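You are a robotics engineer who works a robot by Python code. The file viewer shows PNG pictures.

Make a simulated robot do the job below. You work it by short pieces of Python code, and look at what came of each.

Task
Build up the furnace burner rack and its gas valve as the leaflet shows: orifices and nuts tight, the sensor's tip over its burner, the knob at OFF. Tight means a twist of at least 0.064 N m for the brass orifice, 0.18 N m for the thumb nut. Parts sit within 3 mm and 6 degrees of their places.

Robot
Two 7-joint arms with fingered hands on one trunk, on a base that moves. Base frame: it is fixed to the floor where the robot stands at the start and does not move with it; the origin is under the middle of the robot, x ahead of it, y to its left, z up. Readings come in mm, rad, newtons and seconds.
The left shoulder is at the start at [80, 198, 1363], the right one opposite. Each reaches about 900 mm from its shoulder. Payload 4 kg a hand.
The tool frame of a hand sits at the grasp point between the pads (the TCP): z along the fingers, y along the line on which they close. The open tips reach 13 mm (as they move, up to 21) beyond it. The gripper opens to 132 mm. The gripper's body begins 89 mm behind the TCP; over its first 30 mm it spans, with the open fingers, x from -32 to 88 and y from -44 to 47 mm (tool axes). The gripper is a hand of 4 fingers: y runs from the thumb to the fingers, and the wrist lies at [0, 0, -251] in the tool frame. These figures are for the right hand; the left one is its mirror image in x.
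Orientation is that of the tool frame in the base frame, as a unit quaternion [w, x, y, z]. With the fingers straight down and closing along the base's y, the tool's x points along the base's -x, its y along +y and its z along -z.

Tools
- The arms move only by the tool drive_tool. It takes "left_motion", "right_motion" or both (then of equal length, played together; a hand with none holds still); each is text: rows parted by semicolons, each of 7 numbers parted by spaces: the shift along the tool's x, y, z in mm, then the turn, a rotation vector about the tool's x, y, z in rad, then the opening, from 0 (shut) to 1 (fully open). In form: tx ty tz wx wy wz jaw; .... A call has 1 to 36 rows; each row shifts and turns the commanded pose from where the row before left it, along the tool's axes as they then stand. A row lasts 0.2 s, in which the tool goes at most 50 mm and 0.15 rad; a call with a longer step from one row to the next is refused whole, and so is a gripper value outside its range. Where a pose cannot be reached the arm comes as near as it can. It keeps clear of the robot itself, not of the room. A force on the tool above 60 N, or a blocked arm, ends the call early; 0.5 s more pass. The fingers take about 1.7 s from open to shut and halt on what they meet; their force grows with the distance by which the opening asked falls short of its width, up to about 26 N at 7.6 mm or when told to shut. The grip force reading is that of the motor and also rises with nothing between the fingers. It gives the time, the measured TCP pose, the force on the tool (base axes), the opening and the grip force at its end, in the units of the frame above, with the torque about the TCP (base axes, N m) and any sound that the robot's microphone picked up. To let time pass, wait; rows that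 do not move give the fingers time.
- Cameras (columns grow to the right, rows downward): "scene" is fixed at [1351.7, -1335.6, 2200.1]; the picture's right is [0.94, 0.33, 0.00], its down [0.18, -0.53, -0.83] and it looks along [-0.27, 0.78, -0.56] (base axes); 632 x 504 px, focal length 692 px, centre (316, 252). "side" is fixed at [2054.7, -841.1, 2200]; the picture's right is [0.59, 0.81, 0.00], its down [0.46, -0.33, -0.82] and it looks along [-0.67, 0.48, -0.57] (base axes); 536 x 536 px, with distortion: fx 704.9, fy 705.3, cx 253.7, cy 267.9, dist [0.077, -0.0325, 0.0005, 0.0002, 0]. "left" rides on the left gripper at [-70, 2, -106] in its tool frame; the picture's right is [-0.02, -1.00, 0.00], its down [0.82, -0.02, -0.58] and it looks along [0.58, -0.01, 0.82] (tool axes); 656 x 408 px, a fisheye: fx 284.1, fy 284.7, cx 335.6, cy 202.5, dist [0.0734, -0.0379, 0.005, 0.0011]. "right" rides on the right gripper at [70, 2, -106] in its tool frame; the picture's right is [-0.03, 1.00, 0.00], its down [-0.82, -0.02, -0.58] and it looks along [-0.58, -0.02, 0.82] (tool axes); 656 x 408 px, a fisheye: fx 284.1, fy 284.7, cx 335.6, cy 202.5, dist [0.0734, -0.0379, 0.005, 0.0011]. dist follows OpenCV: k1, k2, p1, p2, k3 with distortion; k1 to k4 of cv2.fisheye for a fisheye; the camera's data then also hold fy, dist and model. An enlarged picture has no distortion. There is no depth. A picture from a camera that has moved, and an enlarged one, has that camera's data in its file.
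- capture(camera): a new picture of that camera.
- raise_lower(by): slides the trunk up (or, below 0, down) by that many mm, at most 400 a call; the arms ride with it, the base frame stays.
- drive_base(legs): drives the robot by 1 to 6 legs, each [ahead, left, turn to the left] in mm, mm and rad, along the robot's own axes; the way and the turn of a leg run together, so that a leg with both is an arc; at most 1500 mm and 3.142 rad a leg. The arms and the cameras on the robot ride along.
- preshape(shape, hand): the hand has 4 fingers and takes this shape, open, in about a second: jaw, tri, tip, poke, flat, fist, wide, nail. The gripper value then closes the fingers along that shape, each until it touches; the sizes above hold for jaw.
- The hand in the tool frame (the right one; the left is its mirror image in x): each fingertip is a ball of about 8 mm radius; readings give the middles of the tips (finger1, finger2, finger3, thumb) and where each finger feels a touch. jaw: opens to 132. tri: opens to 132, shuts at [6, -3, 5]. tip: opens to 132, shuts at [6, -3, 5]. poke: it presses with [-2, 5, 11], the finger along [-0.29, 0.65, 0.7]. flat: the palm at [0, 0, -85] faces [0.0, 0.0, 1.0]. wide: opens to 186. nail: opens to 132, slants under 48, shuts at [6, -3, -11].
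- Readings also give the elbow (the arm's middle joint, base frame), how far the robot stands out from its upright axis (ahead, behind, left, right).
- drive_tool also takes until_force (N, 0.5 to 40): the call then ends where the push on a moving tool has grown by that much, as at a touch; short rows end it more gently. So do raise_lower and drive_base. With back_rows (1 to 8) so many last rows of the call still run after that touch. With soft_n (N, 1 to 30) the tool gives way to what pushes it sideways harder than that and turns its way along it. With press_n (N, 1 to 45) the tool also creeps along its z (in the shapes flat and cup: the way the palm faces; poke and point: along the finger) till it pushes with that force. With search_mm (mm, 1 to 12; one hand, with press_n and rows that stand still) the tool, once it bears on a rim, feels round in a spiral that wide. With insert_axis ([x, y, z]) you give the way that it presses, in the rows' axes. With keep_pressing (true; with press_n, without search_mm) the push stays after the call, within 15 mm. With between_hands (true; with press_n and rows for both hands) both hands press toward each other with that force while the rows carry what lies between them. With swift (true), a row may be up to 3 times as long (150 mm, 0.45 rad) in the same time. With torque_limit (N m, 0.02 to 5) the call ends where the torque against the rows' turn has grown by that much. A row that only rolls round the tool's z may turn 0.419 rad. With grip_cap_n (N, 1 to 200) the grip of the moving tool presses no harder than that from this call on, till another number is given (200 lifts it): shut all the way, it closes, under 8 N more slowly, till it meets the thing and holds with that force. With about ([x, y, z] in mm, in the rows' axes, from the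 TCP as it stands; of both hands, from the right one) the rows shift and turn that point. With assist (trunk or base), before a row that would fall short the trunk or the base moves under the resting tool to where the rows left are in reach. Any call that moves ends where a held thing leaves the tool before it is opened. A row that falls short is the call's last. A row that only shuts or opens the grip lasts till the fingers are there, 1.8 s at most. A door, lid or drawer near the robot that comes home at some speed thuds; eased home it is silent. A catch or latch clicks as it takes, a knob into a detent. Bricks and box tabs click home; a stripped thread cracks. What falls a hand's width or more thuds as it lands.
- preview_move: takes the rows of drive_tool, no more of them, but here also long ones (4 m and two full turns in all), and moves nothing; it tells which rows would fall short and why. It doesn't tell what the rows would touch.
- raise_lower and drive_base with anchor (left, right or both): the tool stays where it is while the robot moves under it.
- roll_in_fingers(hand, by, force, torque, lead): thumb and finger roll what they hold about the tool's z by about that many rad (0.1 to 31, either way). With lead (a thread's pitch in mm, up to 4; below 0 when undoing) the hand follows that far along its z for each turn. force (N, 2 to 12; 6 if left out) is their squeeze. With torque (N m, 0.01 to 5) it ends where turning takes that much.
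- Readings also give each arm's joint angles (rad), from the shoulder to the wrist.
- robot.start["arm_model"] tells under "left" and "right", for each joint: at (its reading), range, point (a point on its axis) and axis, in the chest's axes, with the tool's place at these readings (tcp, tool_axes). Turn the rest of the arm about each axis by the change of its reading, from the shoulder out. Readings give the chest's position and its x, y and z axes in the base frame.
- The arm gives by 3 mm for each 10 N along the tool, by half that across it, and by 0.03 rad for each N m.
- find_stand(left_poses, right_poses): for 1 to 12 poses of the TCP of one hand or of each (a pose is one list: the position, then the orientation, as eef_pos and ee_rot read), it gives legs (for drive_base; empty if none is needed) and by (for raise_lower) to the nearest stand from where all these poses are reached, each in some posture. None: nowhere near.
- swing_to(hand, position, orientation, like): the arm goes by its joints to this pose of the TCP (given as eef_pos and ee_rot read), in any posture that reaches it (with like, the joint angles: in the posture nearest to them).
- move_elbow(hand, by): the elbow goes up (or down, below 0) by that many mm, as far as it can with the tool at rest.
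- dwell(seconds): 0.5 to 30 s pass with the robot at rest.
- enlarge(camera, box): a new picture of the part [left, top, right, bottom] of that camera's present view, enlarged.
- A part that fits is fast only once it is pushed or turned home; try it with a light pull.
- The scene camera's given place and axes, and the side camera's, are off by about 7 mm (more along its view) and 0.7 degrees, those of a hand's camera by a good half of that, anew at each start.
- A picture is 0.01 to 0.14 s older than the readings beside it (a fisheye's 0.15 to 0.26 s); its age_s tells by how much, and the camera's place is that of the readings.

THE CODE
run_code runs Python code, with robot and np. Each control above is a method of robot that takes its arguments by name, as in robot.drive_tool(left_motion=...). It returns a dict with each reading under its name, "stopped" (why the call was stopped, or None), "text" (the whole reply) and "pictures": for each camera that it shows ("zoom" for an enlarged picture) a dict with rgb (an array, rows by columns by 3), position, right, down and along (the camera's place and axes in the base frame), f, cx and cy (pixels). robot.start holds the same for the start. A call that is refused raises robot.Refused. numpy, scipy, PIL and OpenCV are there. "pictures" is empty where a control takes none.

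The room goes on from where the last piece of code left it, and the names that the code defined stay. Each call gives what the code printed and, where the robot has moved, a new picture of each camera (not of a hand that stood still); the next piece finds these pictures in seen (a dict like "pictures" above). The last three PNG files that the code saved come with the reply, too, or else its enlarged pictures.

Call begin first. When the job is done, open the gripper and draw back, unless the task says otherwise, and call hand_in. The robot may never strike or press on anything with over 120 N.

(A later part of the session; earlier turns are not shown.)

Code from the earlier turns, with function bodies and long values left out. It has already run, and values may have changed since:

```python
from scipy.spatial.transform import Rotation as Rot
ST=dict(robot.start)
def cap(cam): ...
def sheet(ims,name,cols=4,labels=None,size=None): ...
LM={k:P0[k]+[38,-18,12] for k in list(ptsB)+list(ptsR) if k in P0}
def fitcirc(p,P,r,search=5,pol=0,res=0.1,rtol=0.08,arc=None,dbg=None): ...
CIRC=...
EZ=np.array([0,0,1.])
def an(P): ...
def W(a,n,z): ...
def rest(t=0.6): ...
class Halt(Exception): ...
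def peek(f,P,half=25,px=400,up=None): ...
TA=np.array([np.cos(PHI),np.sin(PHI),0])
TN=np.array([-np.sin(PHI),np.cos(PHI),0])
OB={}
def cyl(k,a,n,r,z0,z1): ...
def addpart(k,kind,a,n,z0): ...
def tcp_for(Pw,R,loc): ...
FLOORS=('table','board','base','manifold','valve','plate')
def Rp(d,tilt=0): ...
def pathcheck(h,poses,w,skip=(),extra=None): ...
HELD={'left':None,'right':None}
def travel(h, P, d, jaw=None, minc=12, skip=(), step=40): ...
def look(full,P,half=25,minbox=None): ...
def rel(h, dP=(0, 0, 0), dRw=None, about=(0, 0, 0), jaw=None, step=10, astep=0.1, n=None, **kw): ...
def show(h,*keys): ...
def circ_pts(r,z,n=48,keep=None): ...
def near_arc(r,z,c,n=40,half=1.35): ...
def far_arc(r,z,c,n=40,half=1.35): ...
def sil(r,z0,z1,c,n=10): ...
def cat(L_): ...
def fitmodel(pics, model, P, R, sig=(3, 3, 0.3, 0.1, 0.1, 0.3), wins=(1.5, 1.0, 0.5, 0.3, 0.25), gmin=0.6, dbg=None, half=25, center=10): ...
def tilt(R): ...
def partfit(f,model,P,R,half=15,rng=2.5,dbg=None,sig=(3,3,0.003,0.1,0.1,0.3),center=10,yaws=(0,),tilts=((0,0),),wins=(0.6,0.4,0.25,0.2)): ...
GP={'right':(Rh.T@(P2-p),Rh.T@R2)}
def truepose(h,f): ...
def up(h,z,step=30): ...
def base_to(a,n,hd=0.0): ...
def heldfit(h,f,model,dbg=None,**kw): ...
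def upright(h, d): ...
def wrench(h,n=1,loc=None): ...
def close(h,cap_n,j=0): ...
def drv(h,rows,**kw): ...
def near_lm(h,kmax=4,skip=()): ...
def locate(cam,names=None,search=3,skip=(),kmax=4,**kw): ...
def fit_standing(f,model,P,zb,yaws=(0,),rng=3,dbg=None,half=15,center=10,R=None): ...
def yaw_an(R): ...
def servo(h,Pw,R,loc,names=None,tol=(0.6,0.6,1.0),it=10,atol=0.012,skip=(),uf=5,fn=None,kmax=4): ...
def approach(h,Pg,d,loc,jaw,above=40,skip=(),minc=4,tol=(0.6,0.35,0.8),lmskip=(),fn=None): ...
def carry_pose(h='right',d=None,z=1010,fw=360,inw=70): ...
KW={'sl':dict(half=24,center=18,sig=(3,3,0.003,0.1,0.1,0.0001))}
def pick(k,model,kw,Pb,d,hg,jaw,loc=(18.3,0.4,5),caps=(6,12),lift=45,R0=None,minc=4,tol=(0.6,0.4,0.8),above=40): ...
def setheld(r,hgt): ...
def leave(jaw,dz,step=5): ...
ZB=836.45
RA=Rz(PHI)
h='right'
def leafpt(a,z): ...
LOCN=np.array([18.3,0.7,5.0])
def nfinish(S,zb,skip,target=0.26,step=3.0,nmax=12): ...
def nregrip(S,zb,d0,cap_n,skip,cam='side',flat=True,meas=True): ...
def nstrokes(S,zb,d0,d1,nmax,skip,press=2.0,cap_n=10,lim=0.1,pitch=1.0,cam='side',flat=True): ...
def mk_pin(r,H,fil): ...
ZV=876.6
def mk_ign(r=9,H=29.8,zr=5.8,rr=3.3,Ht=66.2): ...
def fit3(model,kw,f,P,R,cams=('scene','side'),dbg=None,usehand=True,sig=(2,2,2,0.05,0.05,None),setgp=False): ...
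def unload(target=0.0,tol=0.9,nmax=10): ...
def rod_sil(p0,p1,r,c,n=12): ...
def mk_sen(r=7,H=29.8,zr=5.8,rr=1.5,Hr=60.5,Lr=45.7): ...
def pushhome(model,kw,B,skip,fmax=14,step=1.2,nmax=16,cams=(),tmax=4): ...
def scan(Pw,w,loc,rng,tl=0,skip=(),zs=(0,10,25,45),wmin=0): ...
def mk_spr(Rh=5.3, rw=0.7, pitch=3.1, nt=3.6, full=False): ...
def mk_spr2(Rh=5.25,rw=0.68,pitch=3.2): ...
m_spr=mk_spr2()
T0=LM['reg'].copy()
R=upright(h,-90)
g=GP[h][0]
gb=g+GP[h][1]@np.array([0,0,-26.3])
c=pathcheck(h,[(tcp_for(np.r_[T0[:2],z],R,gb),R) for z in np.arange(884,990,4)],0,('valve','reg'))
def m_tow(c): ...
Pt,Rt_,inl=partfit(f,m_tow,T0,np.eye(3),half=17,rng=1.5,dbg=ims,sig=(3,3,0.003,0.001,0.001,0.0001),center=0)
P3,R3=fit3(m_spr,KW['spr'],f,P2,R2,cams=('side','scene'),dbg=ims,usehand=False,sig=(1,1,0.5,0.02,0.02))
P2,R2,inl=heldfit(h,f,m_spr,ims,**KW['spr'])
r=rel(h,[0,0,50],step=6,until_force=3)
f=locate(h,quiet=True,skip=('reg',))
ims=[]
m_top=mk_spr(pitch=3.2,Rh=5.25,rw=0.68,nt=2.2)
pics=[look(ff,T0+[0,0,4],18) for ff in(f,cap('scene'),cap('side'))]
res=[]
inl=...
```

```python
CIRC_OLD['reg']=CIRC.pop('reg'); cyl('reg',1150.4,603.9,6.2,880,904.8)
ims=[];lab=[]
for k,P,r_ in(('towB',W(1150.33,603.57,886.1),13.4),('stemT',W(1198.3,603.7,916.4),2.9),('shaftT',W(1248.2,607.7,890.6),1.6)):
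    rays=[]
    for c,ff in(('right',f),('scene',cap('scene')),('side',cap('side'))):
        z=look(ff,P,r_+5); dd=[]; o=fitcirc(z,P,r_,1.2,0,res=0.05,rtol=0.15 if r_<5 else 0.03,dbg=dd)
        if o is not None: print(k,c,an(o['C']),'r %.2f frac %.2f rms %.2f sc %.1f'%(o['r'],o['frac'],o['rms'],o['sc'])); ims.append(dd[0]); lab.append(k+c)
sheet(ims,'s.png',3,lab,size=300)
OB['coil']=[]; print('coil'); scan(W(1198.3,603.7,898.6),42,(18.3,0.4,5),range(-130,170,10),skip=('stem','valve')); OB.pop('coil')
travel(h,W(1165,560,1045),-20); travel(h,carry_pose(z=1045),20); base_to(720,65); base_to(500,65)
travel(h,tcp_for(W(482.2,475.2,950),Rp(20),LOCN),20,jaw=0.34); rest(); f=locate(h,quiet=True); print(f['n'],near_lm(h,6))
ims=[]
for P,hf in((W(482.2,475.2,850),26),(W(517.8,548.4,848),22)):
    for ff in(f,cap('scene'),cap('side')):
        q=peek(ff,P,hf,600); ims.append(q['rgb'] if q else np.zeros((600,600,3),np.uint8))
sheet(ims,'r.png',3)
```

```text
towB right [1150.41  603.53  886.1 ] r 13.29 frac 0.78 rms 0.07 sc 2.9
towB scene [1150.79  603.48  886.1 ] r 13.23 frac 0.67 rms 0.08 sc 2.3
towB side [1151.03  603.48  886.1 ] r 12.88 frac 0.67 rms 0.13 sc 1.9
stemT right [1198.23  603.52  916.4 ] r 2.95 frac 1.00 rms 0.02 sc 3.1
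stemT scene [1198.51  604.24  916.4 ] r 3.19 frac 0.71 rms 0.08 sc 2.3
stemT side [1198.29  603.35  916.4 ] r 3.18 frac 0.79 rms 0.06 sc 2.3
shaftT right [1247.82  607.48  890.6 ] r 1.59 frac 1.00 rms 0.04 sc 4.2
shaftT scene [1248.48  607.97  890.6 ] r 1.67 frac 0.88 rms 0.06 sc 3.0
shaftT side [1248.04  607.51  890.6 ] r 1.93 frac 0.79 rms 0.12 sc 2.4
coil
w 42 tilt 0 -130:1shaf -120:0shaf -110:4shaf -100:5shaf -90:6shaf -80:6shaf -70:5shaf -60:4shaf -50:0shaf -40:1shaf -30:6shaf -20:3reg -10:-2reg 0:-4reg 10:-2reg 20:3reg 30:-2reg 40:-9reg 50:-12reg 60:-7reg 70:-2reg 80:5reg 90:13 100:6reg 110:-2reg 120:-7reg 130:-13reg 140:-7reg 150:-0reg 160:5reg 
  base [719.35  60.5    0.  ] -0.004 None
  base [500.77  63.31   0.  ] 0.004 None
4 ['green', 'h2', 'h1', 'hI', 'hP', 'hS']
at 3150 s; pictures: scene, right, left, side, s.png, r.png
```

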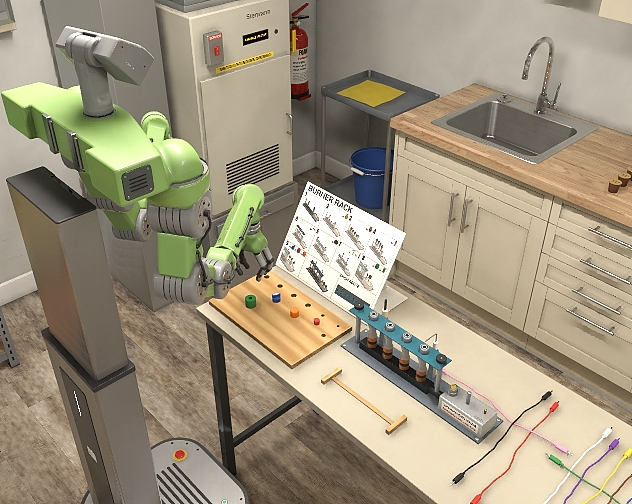

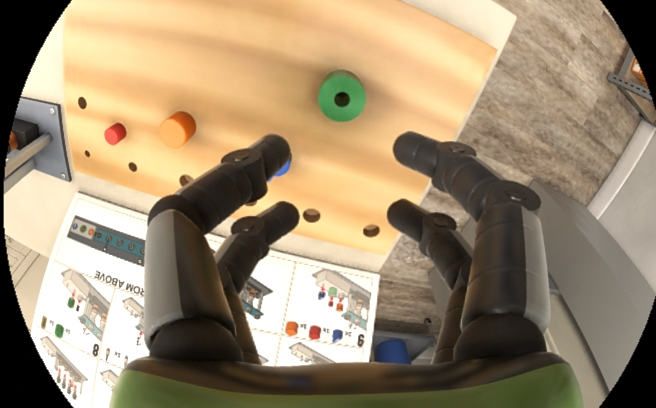

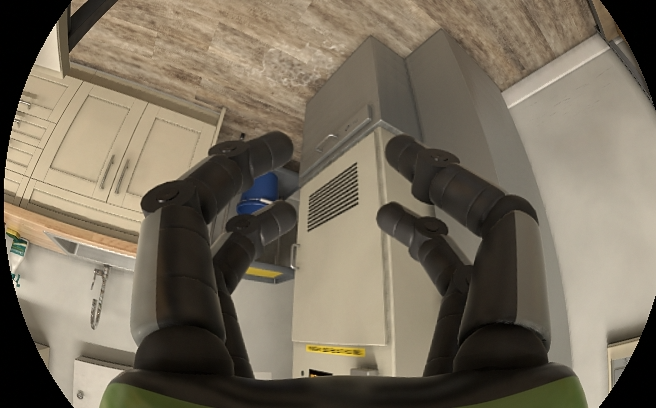

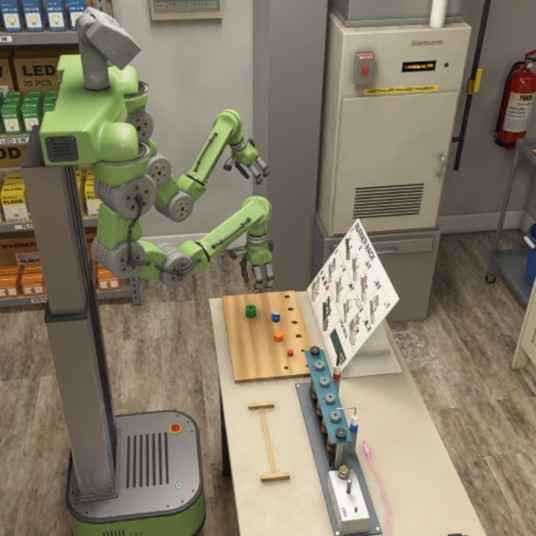

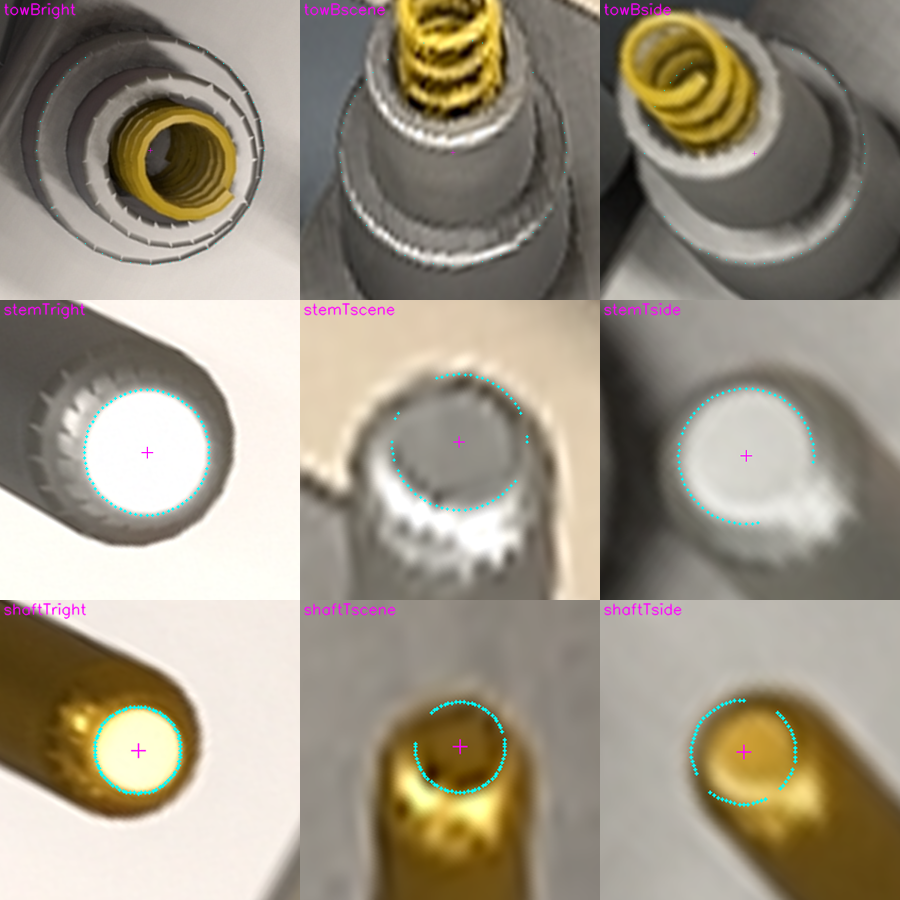

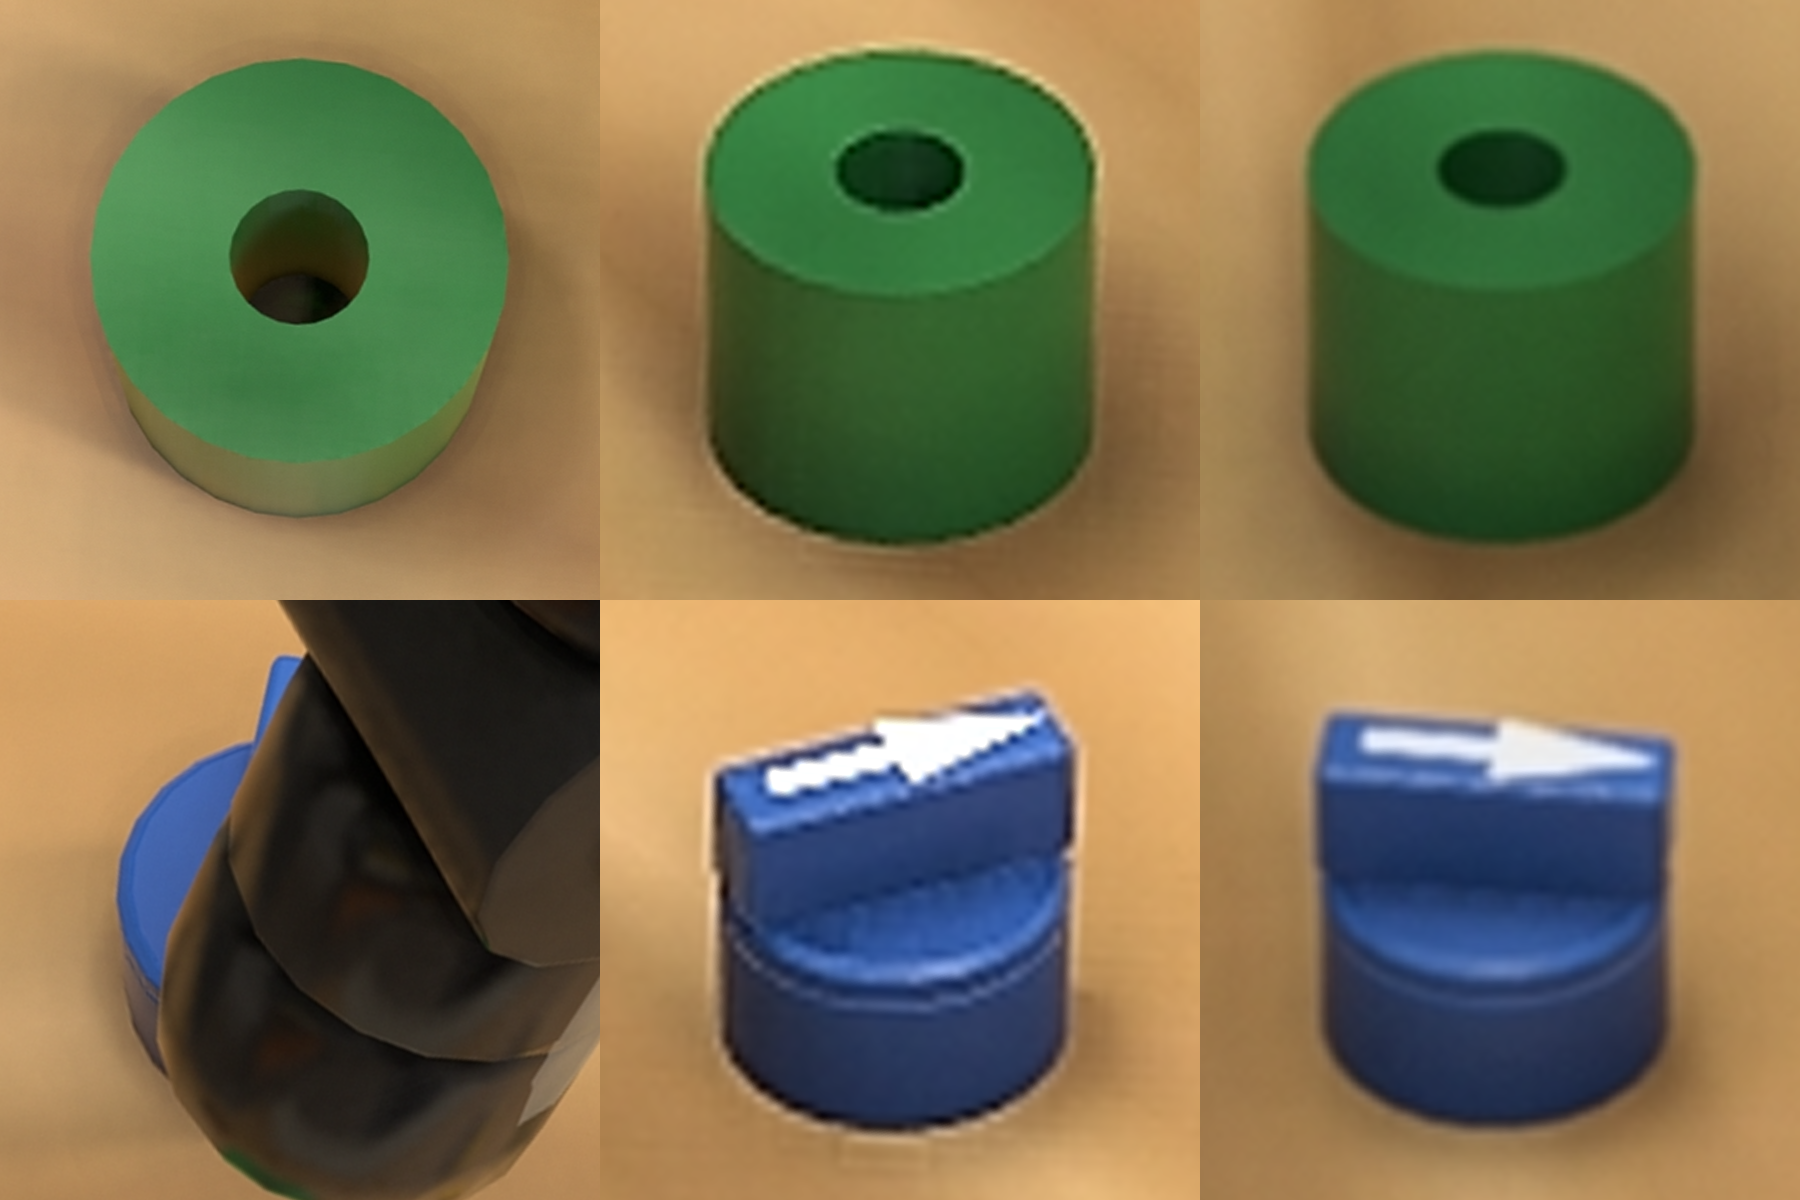

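```python
LM['stemT']=W(1198.3,603.65,916.4); CIRC['stemT']=(2.95,0); LM['shaftT']=W(1248.15,607.65,890.35); CIRC['shaftT']=(1.6,0)
def m_coil(c):
    az=np.arctan2(c[1],c[0])
    return cat([circ_pts(17,28,64),circ_pts(5.6,28,32),near_arc(17,0,c,36,1.15),sil(17,1,26,c,10)])
KW['coil']=dict(half=25,center=17,sig=(3,3,0.003,0.1,0.1,0.0001))
Pb=W(482.2,475.2,ZB); P_,R_,inl=fit_standing(f,m_coil,Pb,ZB,half=25,center=17); print(an(P_),inl)
scan(Pb+[0,0,22],44,LOCN,range(-40,100,20),skip=FLOORS+('green',))
ims=pick('green',m_coil,KW['coil'],Pb,40,22.5,0.335,caps=(5,12),lift=45,above=45)
print(an(wrench(h,2)[0]))
f=locate(h,quiet=True); p,Rh=truepose(h,f); P3,R3=fit3(m_coil,KW['coil'],f,p+Rh@GP[h][0],Rh@GP[h][1],dbg=ims,setgp=True)
sheet(ims,'s.png',5,size=380)
```

```text
[482.17 475.2  836.45] 0.9605263157894737
w 44 tilt 0 -40:21 -20:23 0:15 20:11 40:19 60:25 80:27 
  descent clearance ('knob', np.float64(19.061009287503534))
  servo it 1 e(tool) [ 0.14 -0.22  0.35] ang [-1.92 -5.78  0.98] n 4 OK
  servo it 1 e(tool) [-0.55 -0.16 -0.09] ang [-0.48 -5.8   0.39] n 3 OK
  before grip [17.82  0.14 27.41] inl 0.99
   force [-1.0, 0.7, 0.3] | ft_torque [0.02, -0.01, 0.03] | grip_width 16.8 | gripper_force 11.9 | tcp [471.04 488.16 861.9 ] psi 39.9
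   > right_mean force: [-0.2, -0.4, -0.32]
   > right_touch: [[18.2, 19.0, 5.7], -, -, [19.2, -13.8, 5.0]]
   > stops so far: 2, the hardest at 62 N
  held: at [479.81 474.24 880.74] tilt [-1.17  0.27] inl 1.00 tool [17.78  2.77 27.42]
[-0.22  0.23 -0.72]
  fit3 [479.95 474.21 881.05] [-0.96  0.32] inl 0.87 tool [17.85  2.65 27.1 ]
at 3164 s; pictures: scene, right, side, s.png
```

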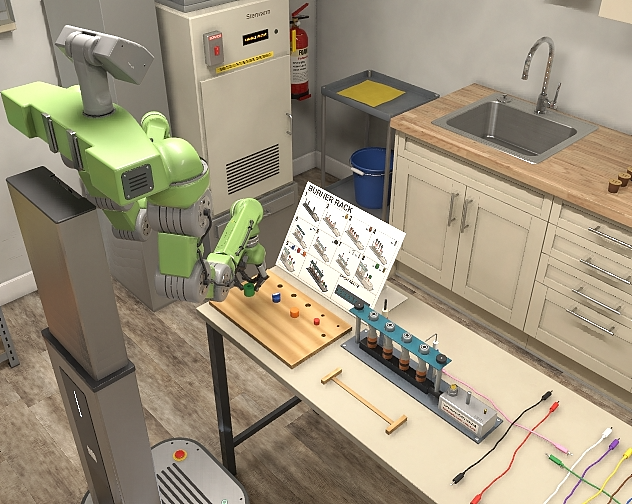

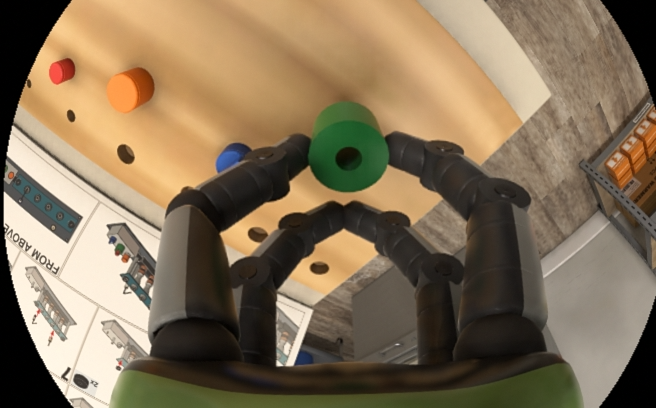

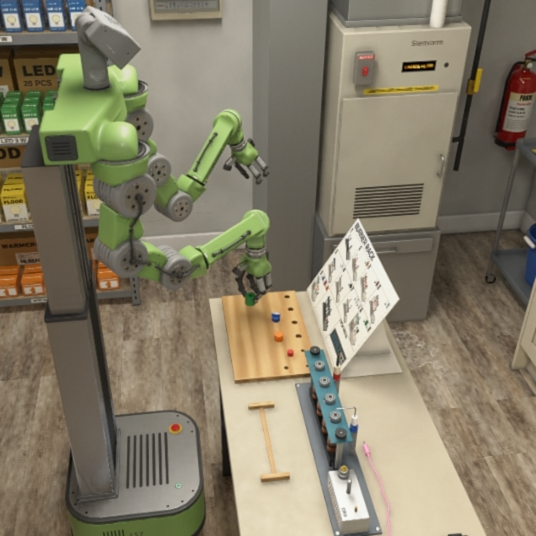

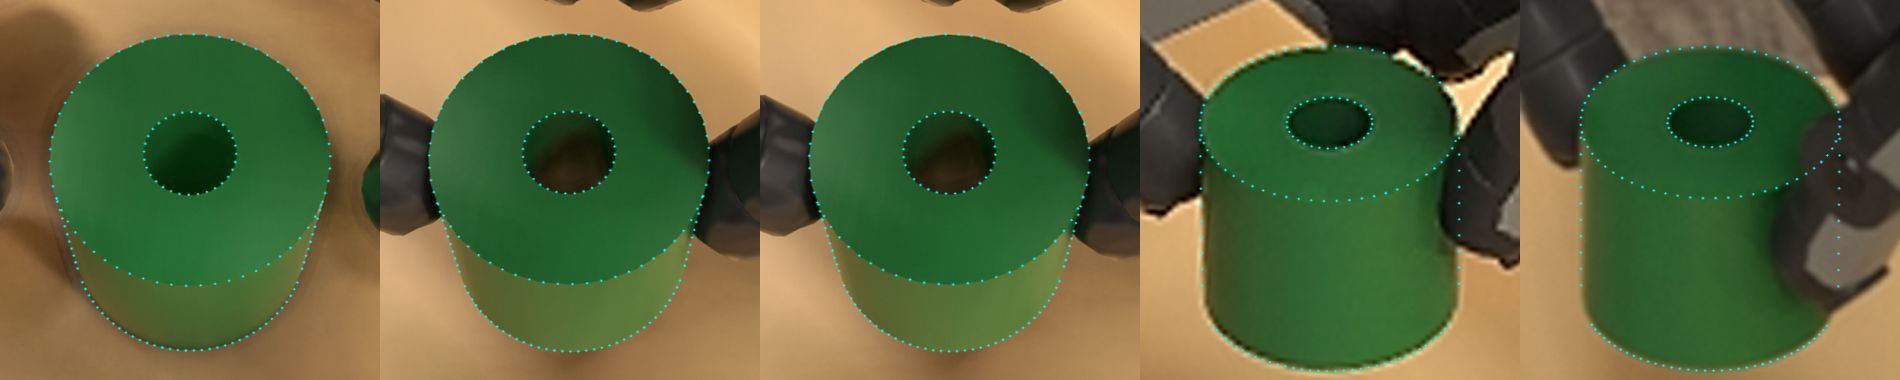

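```python
def align(model,kw,Pt,tol=0.3,ztol=1.0,it=5,cams=('scene','side'),skip=(),dbg=None,ttol=0.9,sig=(2,2,2,0.02,0.02),yawt=None):
    # part's origin to Pt, upright; position from the fixed cameras, tilt from all
    for i in range(it+1):
        rest(0.5); f=locate(h,quiet=True,skip=skip); p,Rh=truepose(h,f)
        P2,R2,inl=partfit(f,model,p+Rh@GP[h][0],Rh@GP[h][1],**kw)
        if inl>0.6: GP[h]=(Rh.T@(P2-p),Rh.T@R2)
        dd=[]; pics=[look(cap(c),P2+R2[:,2]*kw['center'],kw['half']+6) for c in cams]
        P3,R3,in3=fitmodel(pics,model,P2,R2,sig=tuple(sig)+(min(0.02,kw['sig'][5]),),wins=(2.0,1.2,0.6,0.4,0.3),dbg=dd,half=kw['half'],center=kw['center'])
        ax=R2[:,2]+R3[:,2]; ax/=np.linalg.norm(ax); C=P3+R3[:,2]*kw['center']; Pb=C-ax*kw['center']; e=Pt-Pb; c=np.cross(ax,EZ)
        if yawt is not None: c=c+EZ*np.radians((yawt-yaw_an(R2)+180)%360-180)
        ok=np.linalg.norm(e[:2])<tol and abs(e[2])<ztol and np.degrees(np.linalg.norm(c))<ttol
        print('  align',i,'e',an(e),'tilt',tilt(R2),tilt(R3),'hand e',an(Pt-P2),'inl %.2f %.2f n %d'%(inl,in3,f['n']),'yaw %.1f'%yaw_an(R2))
        if ok or i==it:
            if dbg is not None: dbg+=dd
            return ok,f,Pb
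        if np.linalg.norm(e)>6: raise Halt('far off')
        r=rel(h,e*0.8,Rot.from_rotvec(c*0.8).as_matrix() if np.degrees(np.linalg.norm(c))>0.6 else None,GP[h][0],step=2,until_force=2.5)
        if r['stopped']: raise Halt('touch in align')
def bring(B,d,zh,w,skip,zsafe=1020):
    g=GP[h][0]; travel(h,tcp_for(np.r_[B[:2],zsafe],Rp(d),g),d,minc=8); R=upright(h,d)
    c=pathcheck(h,[(tcp_for(np.r_[B[:2],z],R,g),R) for z in np.arange(B[2],zsafe,4)],w,FLOORS+tuple(skip)); print('  clear',c)
    if c[1]<2: raise Halt('clearance')
    servo(h,np.r_[B[:2],zsafe],R,g,tol=(1.5,1.5,3),it=2); r=rel(h,[0,0,zh-zsafe],step=7,until_force=2.5)
    if r['stopped']: raise Halt('touch')
setheld(17,28); up(h,1020); travel(h,carry_pose(z=1045),-20); base_to(720,65); base_to(1090,135)
Bc=W(1198.3,603.68,ZV); bring(Bc,-85,925,44,('stem',))
ims=[]; ok,f,Pb=align(m_coil,KW['coil'],np.r_[Bc[:2],920],dbg=ims); sheet(ims,'s.png',2)
```

```text
base [718.29  66.77   0.  ] 0.003 None
  base [1093.39  133.24    0.  ] -0.003 None
  clear ('shaft', np.float64(21.36648393138421))
  servo it 1 e(tool) [-1.19  0.71  1.09] ang [ 8.17 -5.65 -0.12] n 2 OK
  align 0 e [-0.08  0.41 -5.55] tilt [ 0.62 -1.09] [-0.04 -1.45] hand e [-1.71 -0.63 -6.11] inl 0.93 0.58 n 0 yaw -96.1
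  align 1 e [ 0.63 -0.82 -1.31] tilt [ 0.3  -0.78] [ 0.02 -0.98] hand e [ 0.28 -0.76 -0.8 ] inl 0.98 0.60 n 0 yaw -96.2
  align 2 e [-0.36  0.52 -0.57] tilt [0.33 0.27] [0.04 0.18] hand e [-0.49 -0.67 -0.03] inl 0.95 0.56 n 0 yaw -96.0
  align 3 e [-0.38  0.32  0.21] tilt [0.15 0.29] [0.19 0.64] hand e [-1.38  1.42  2.03] inl 0.95 0.57 n 0 yaw -96.1
  align 4 e [ 0.53  0.28 -0.36] tilt [0.34 0.52] [0.46 0.94] hand e [-0.48 -0.34 -0.28] inl 0.97 0.56 n 0 yaw -96.0
  align 5 e [ 0.33 -0.8  -0.02] tilt [-0.17  0.26] [-0.2  -0.08] hand e [-0.16 -0.33  0.61] inl 0.97 0.59 n 0 yaw -96.0
at 3187 s; pictures: scene, right, left, side, s.png
```

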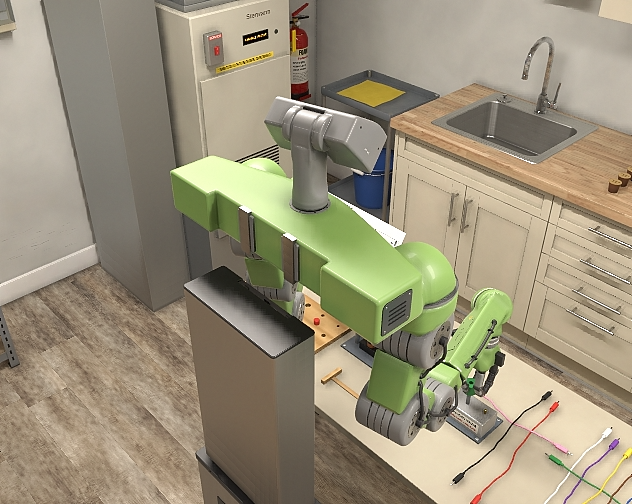

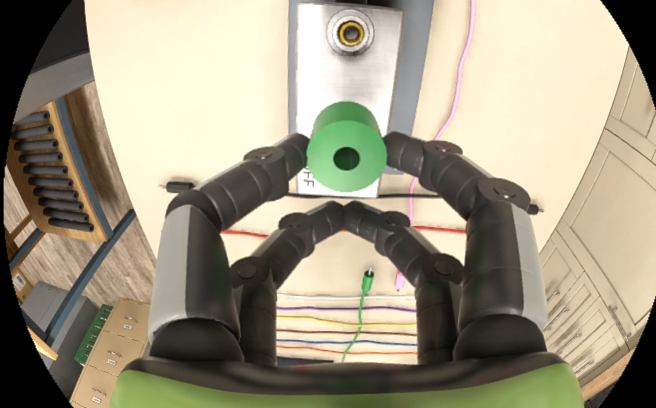

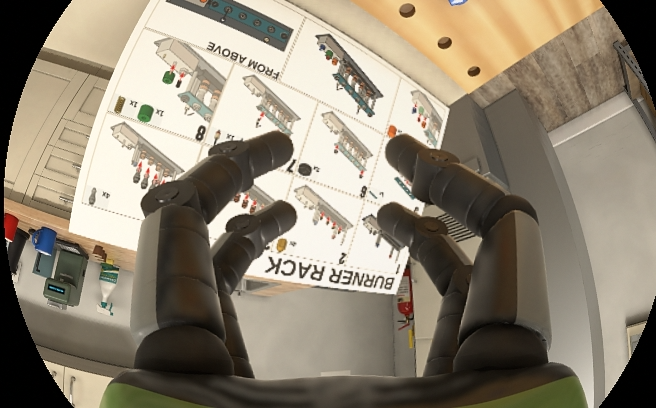

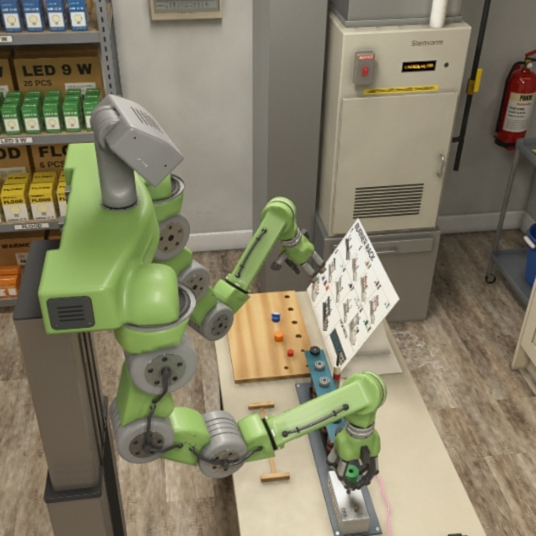

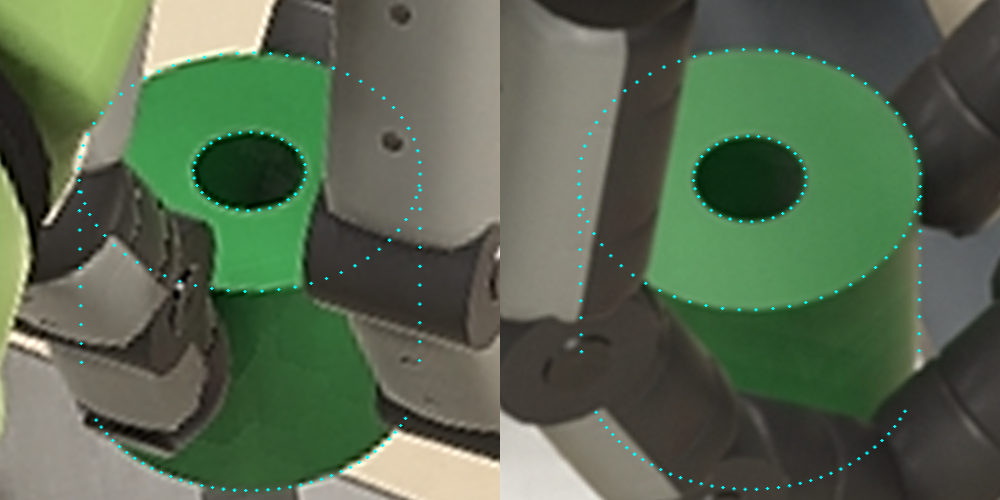

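```python
rel(h,0.2*TA-0.55*TN+[0,0,-1],step=1)
def coilnow(z):
    rest(0.5); f=cap(h); p,Rh=truepose(h,f); P=p+Rh@GP[h][0]; pics=[look(cap(c),P+[0,0,17],31) for c in('scene','side')]; ims=[]
    P3,R3,in3=fitmodel(pics,m_coil,P,Rh@GP[h][1],sig=(2,2,2,0.02,0.02,0.0001),wins=(2.0,1.2,0.6,0.4,0.3),dbg=ims,half=25,center=17); print('  coil',an(P3-Bc),tilt(R3),'%.2f'%in3,'F',an(ST['right_mean force'])); return P3,ims
r=rel(h,[0,0,-15],step=1.2,until_force=2.5); P3,ims=coilnow(0)
for i in range(4):
    left=P3[2]-Bc[2]
    if left<0.8: break
    F=ST['right_mean force']; corr_=np.r_[(Bc-P3)[:2]*0.5,0]; rel(h,corr_,step=1)
    r=rel(h,[0,0,-min(left+0.7,16)],step=1.2 if left>16 else 0.9,until_force=2.5); P3,ims=coilnow(0)
sheet(ims,'s.png',2)
```

```text
coil [ 0.42 -0.02 26.41] [-0.12  0.99] 0.55 F [ 0.75  0.3  -0.81]
  coil [ 1.14 -0.75 12.37] [0.04 0.9 ] 0.50 F [-0.13  0.02 -0.71]
  STOP: stopped in row 15 (right hand): the force on the tool changed by as much as was asked; the commanded pose now 
  coil [ 0.64 -0.18  0.41] [-0.39  0.14] 0.52 F [-0.36 -0.29 -0.02]
at 3200 s; pictures: scene, right, side, s.png
```

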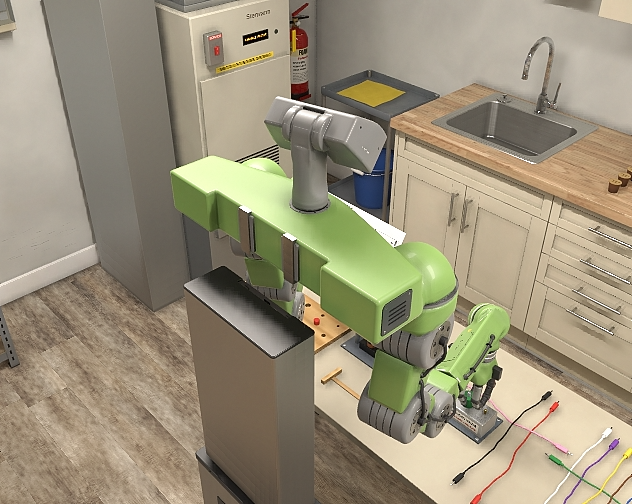

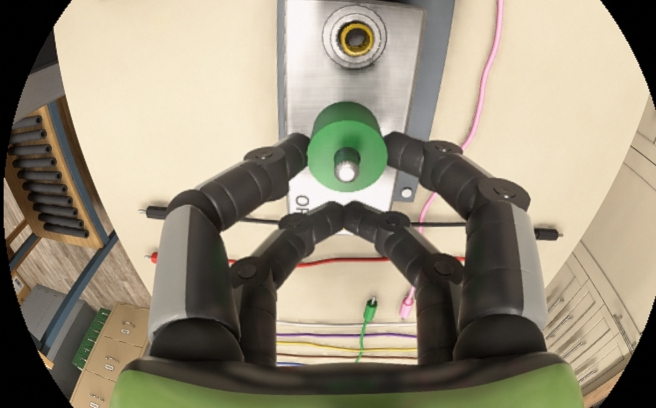

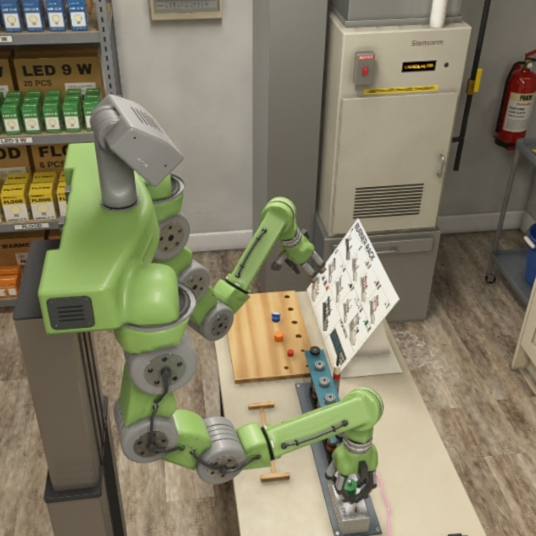

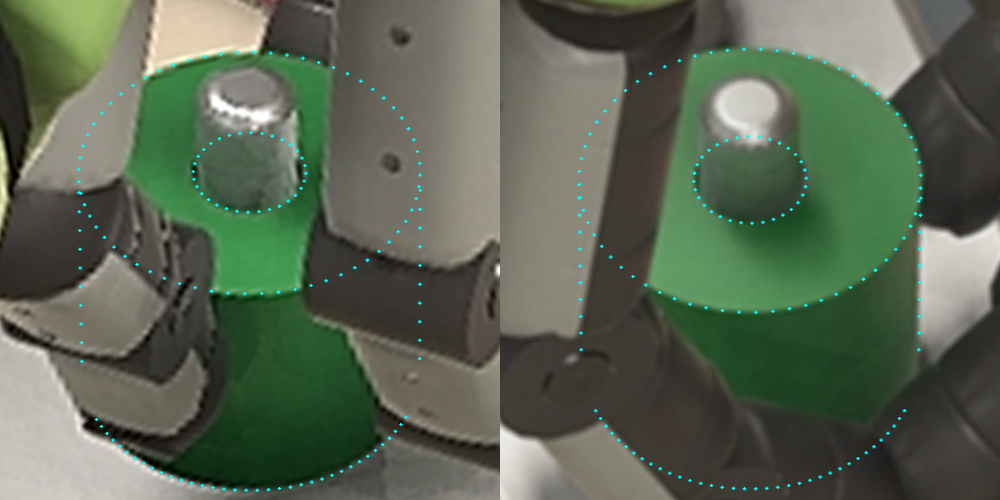

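```python
leave(0.36,60); addpart('coil','green',1198.5,603.6,ZV); rest()
f=locate(h,quiet=True); print(f['n']); ims=[]; P3,R3=fit3(m_coil,KW['coil'],f,Bc,np.eye(3),dbg=ims); print(an(P3-Bc))
sheet(ims,'s.png',3)
print('orange, centred grasp'); scan(W(1150.33,603.57,900.5),20,(0,0,5),[-110,-100,-90,-80,-70,70,80,90,100,110],skip=('reg','valve'),zs=(0,10,25,45,60,75))
print('red'); OB['cap']=[]; cyl('cap',1150.33,603.57,13.5,880,908); OB['orangeP']=OB.pop('cap'); scan(W(1198.3,603.7,916),28,LOCN,range(-130,170,10),skip=('stem','valve','coil'))
cyl('redP',1198.3,603.7,9,900,920); print('knob'); 
for zz in(886,898): scan(W(1248.2,607.7,zz),36 if zz<890 else 18,LOCN,range(-130,200,15),skip=('shaft','valve'))
OB.pop('orangeP'); OB.pop('redP')
up(h,1030); travel(h,carry_pose(z=1045),0); base_to(720,65); base_to(560,65)
travel(h,W(609.3,542,960),60,jaw=0.16); rest(); f=locate(h,quiet=True); print(f['n'],near_lm(h,6))
```

```text
2
  fit3 [1198.42  603.7   876.36] [-0.12  0.06] inl 0.78 tool [19.39  4.91 86.84]
[ 0.12  0.02 -0.24]
orange, centred grasp
w 20 tilt 0 -110:-6topp -100:-1topp -90:5topp -80:0topp -70:-5topp 70:-5topp 80:0topp 90:5topp 100:-1topp 110:-6topp 
red
w 28 tilt 0 -130:18 -120:18 -110:18 -100:19 -90:20 -80:20 -70:19 -60:18 -50:18 -40:15 -30:11 -20:9 -10:7 0:7oran 10:7oran 20:8 30:5oran 40:1oran 50:0oran 60:0oran 70:0oran 80:0oran 90:0oran 100:0oran 110:0oran 120:0oran 130:0oran 140:0oran 150:4oran 160:8 
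knob
w 36 tilt 0 -130:10 -115:18 -100:23 -85:26 -70:23 -55:17 -40:10 -25:-1coil -10:-11coil 5:-14coil 20:-12coil 35:-14coil 50:-21coil 65:-17coil 80:-13coil 95:-9coil 110:-14coil 125:-18coil 140:-20coil 155:-10coil 170:-7coil 185:-10redP 
w 18 tilt 0 -130:12 -115:18 -100:23 -85:26 -70:23 -55:18 -40:11 -25:4coil -10:-1coil 5:-5redP 20:-1coil 35:-5redP 50:-16redP 65:-14coil 80:-13coil 95:-9coil 110:-12coil 125:-15coil 140:-9redP 155:-1coil 170:3redP 185:1redP 
  base [720.39  61.53   0.  ] -0.004 None
  base [556.36  66.7    0.  ] -0.004 None
4 ['hI', 'hS', 'boltBL', 'h2', 'h1']
at 3217 s; pictures: scene, right, left, side, s.png
```

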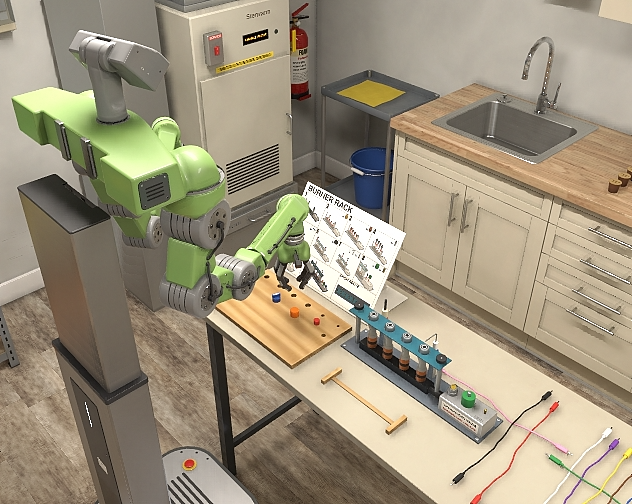

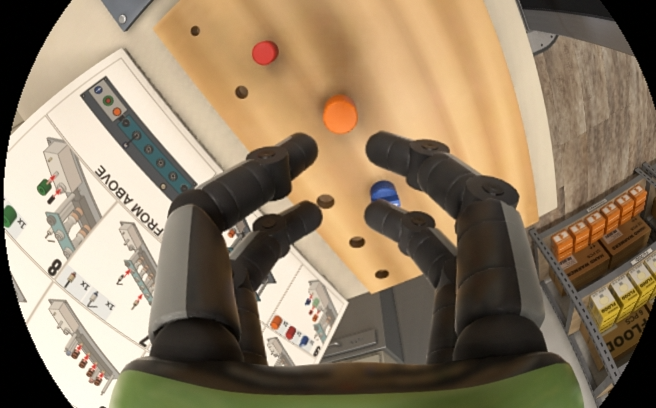

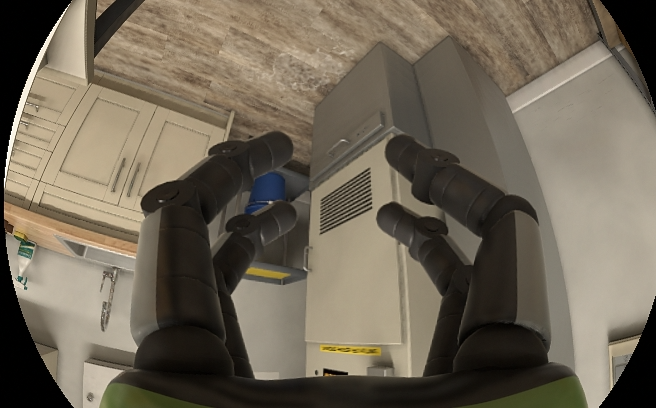

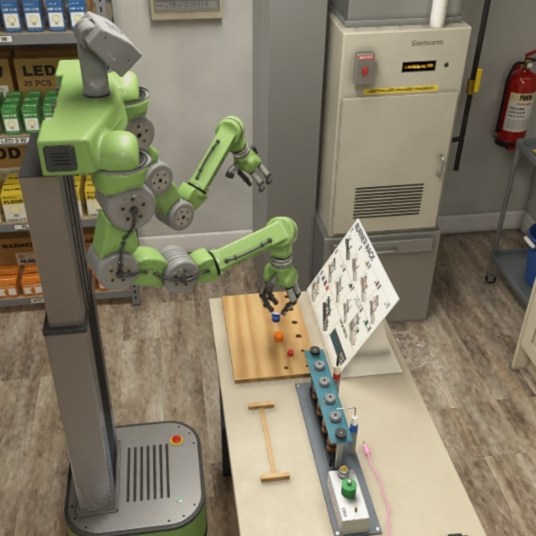

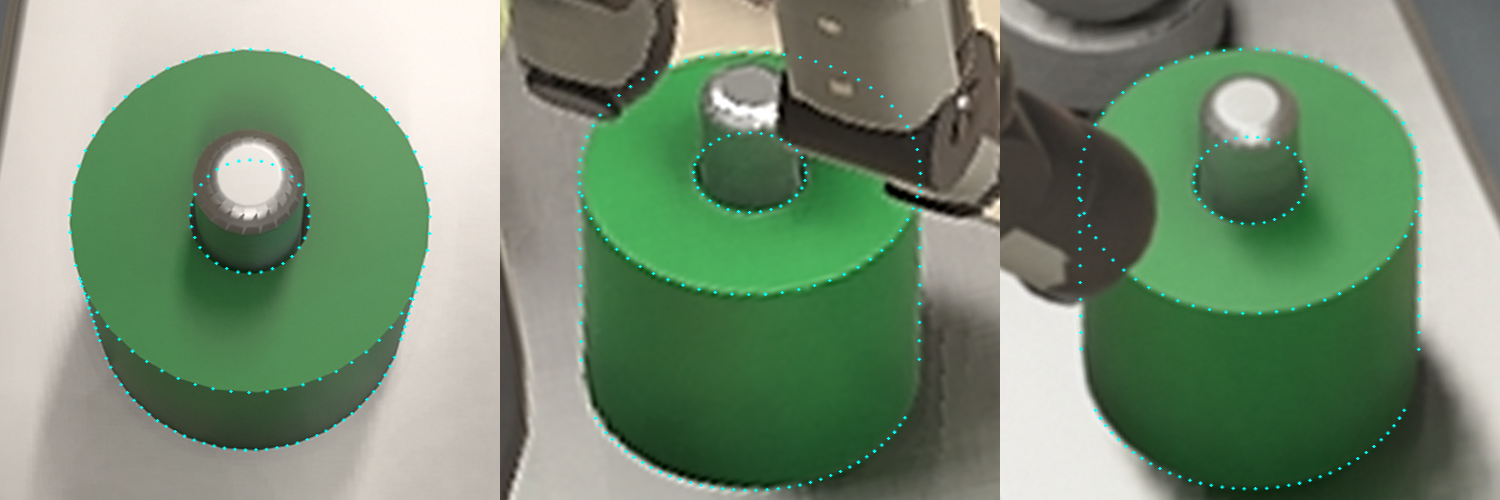

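```python
ZV=876.4
def mk_cap(r,H,zg):
    def m(c):
        return cat([far_arc(r-0.1,H-0.6,c,44,1.75),near_arc(r,0.3,c,36,1.2),sil(r,1,H-2,c,10),near_arc(r-0.3,zg,c,24,0.9)])
    return m
fs=cap('scene'); fd=cap('side'); ims=[]
for nm,P,r0,H0 in(('orange',W(609.3,542,ZB),13.5,21),('red',W(683,564.3,ZB),9,15)):
    pics=[look(ff,P+[0,0,H0/2],r0+10) for ff in(f,fs,fd)]; res=[]
    for r_ in(r0-0.15,r0):
        for H in(H0-0.5,H0,H0+0.5):
            P_,R_,inl=fitmodel(pics,mk_cap(r_,H,H-3),P,np.eye(3),sig=(2,2,0.02,0.002,0.002,0.0001),wins=(1.2,0.6,0.3,0.25),center=H0/2); res.append((round(inl,2),r_,H,an(P_)))
    res.sort(key=lambda t:-t[0]); print(nm,res[:3])
    fitmodel(pics,mk_cap(res[0][1],res[0][2],res[0][2]-3),P,np.eye(3),sig=(2,2,0.02,0.002,0.002,0.0001),wins=(1.2,0.6,0.3,0.25),center=H0/2,half=r0+6,dbg=ims)
    globals()['res_'+nm]=res[0]
sheet(ims,'s.png',3)
scan(W(609.3,542,ZB+14),20,(0,0,5),range(0,130,15),skip=FLOORS+('orange',))
```

```text
orange [(np.float64(0.94), 13.5, 21, array([609.08, 542.2 , 836.39])), (np.float64(0.92), 13.5, 21.5, array([609.  , 542.25, 836.11])), (np.float64(0.87), 13.5, 20.5, array([609.13, 542.17, 836.44]))]
red [(np.float64(0.91), 9, 14.5, array([682.25, 564.74, 836.45])), (np.float64(0.88), 9, 15, array([682.27, 564.77, 836.28])), (np.float64(0.85), 9, 15.5, array([682.28, 564.81, 836.05]))]
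w 20 tilt 0 0:32 15:29 30:30 45:30 60:31 75:34 90:38 105:42 120:40
at 3217 s; pictures: s.png
```

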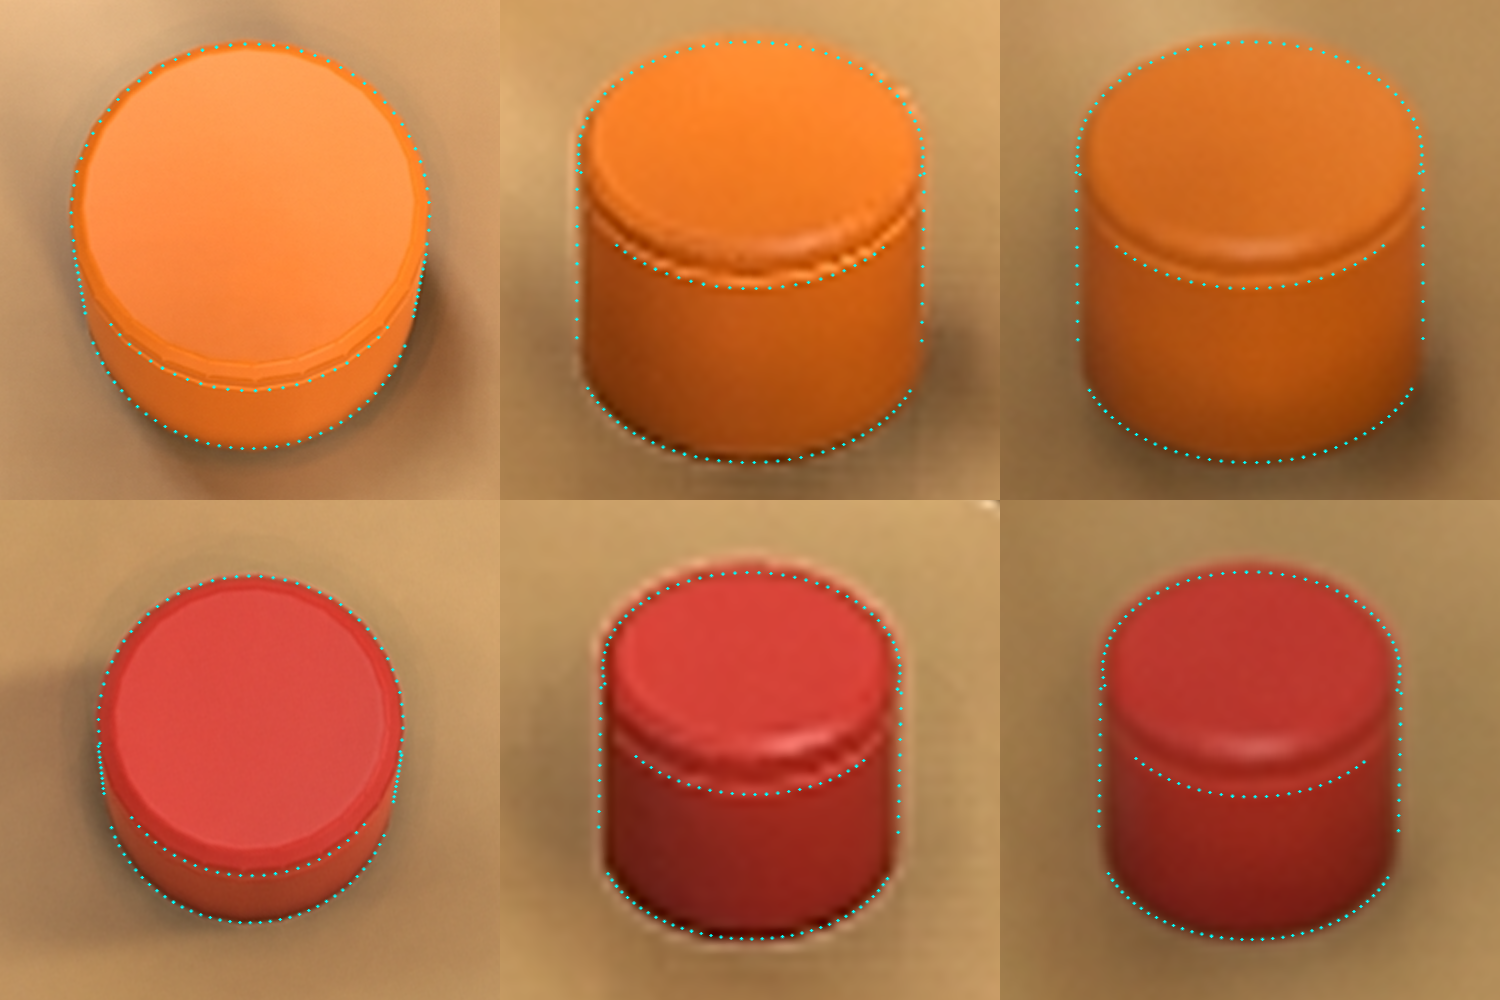

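```python
m_org=mk_cap(13.5,21,18); m_red=mk_cap(9,15,11.8)
KW['org']=dict(half=21,center=11,sig=(3,3,0.003,0.1,0.1,0.0001)); KW['red']=dict(half=15,center=8,sig=(3,3,0.003,0.1,0.1,0.0001))
Po=W(609.08,542.2,ZB); LC=np.array([0.2,0.4,5])
f=approach(h,Po+[0,0,14.5],90,LC,0.16,above=35,skip=['orange'],minc=5,tol=(0.4,0.5,0.7))
ims=[]; kw2=dict(KW['org']); kw2['sig']=(3,3,0.003,0.001,0.001,0.0001)
P1,R1,inl=partfit(f,m_org,Po,np.eye(3),dbg=ims,**kw2); p,Rh=truepose(h,f); GP[h]=(Rh.T@(P1-p),Rh.T@R1); print(GP[h][0],inl)
if np.linalg.norm(GP[h][0][:2]-LC[:2])<1.2:
    close(h,4); rest(); show(h,'fingertips'); f=locate(h,quiet=True); heldfit(h,f,m_org,ims,**KW['org'])
ims+=[peek(cap(c),Po+[0,0,12],35,500)['rgb'] for c in('scene','side')]; sheet(ims,'s.png',4,size=480)
```

```text
descent clearance ('red', np.float64(38.91491954844055))
  servo it 0 e(tool) [ 0.42 -0.17  1.35] ang [ 3.25 -3.59  2.78] n 2 OK
  servo it 2 e(tool) [ 0.06 -0.19  0.4 ] ang [ 4.12 -3.95  3.03] n 2 OK
[ 0.41  0.29 19.9 ] 0.8306451612903226
   force [-0.4, 0.0, -0.1] | ft_torque [0.0, -0.06, -0.01] | grip_width 0.0 | gripper_force 4.1 | fingertips [[18.3, 6.7, 5.8], [-18.1, 6.8, 5.3], [-17.3, -5.7, 5.3], [18.8, -5.1, 5.5]] | tcp [609.32 542.45 854.7 ] psi 89.8
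   > right_mean force: [0.03, -0.59, 0.26]
   > right_touch: [-, [-14.1, 3.5, 5.5], [-13.2, -1.5, 5.6], -]
   > stops so far: 2, the hardest at 62 N
  held: at [607.9  541.69 836.42] tilt [ 1.28 -0.52] inl 0.60 tool [-0.86  0.74 19.91]
at 3226 s; pictures: scene, right, side, s.png
```

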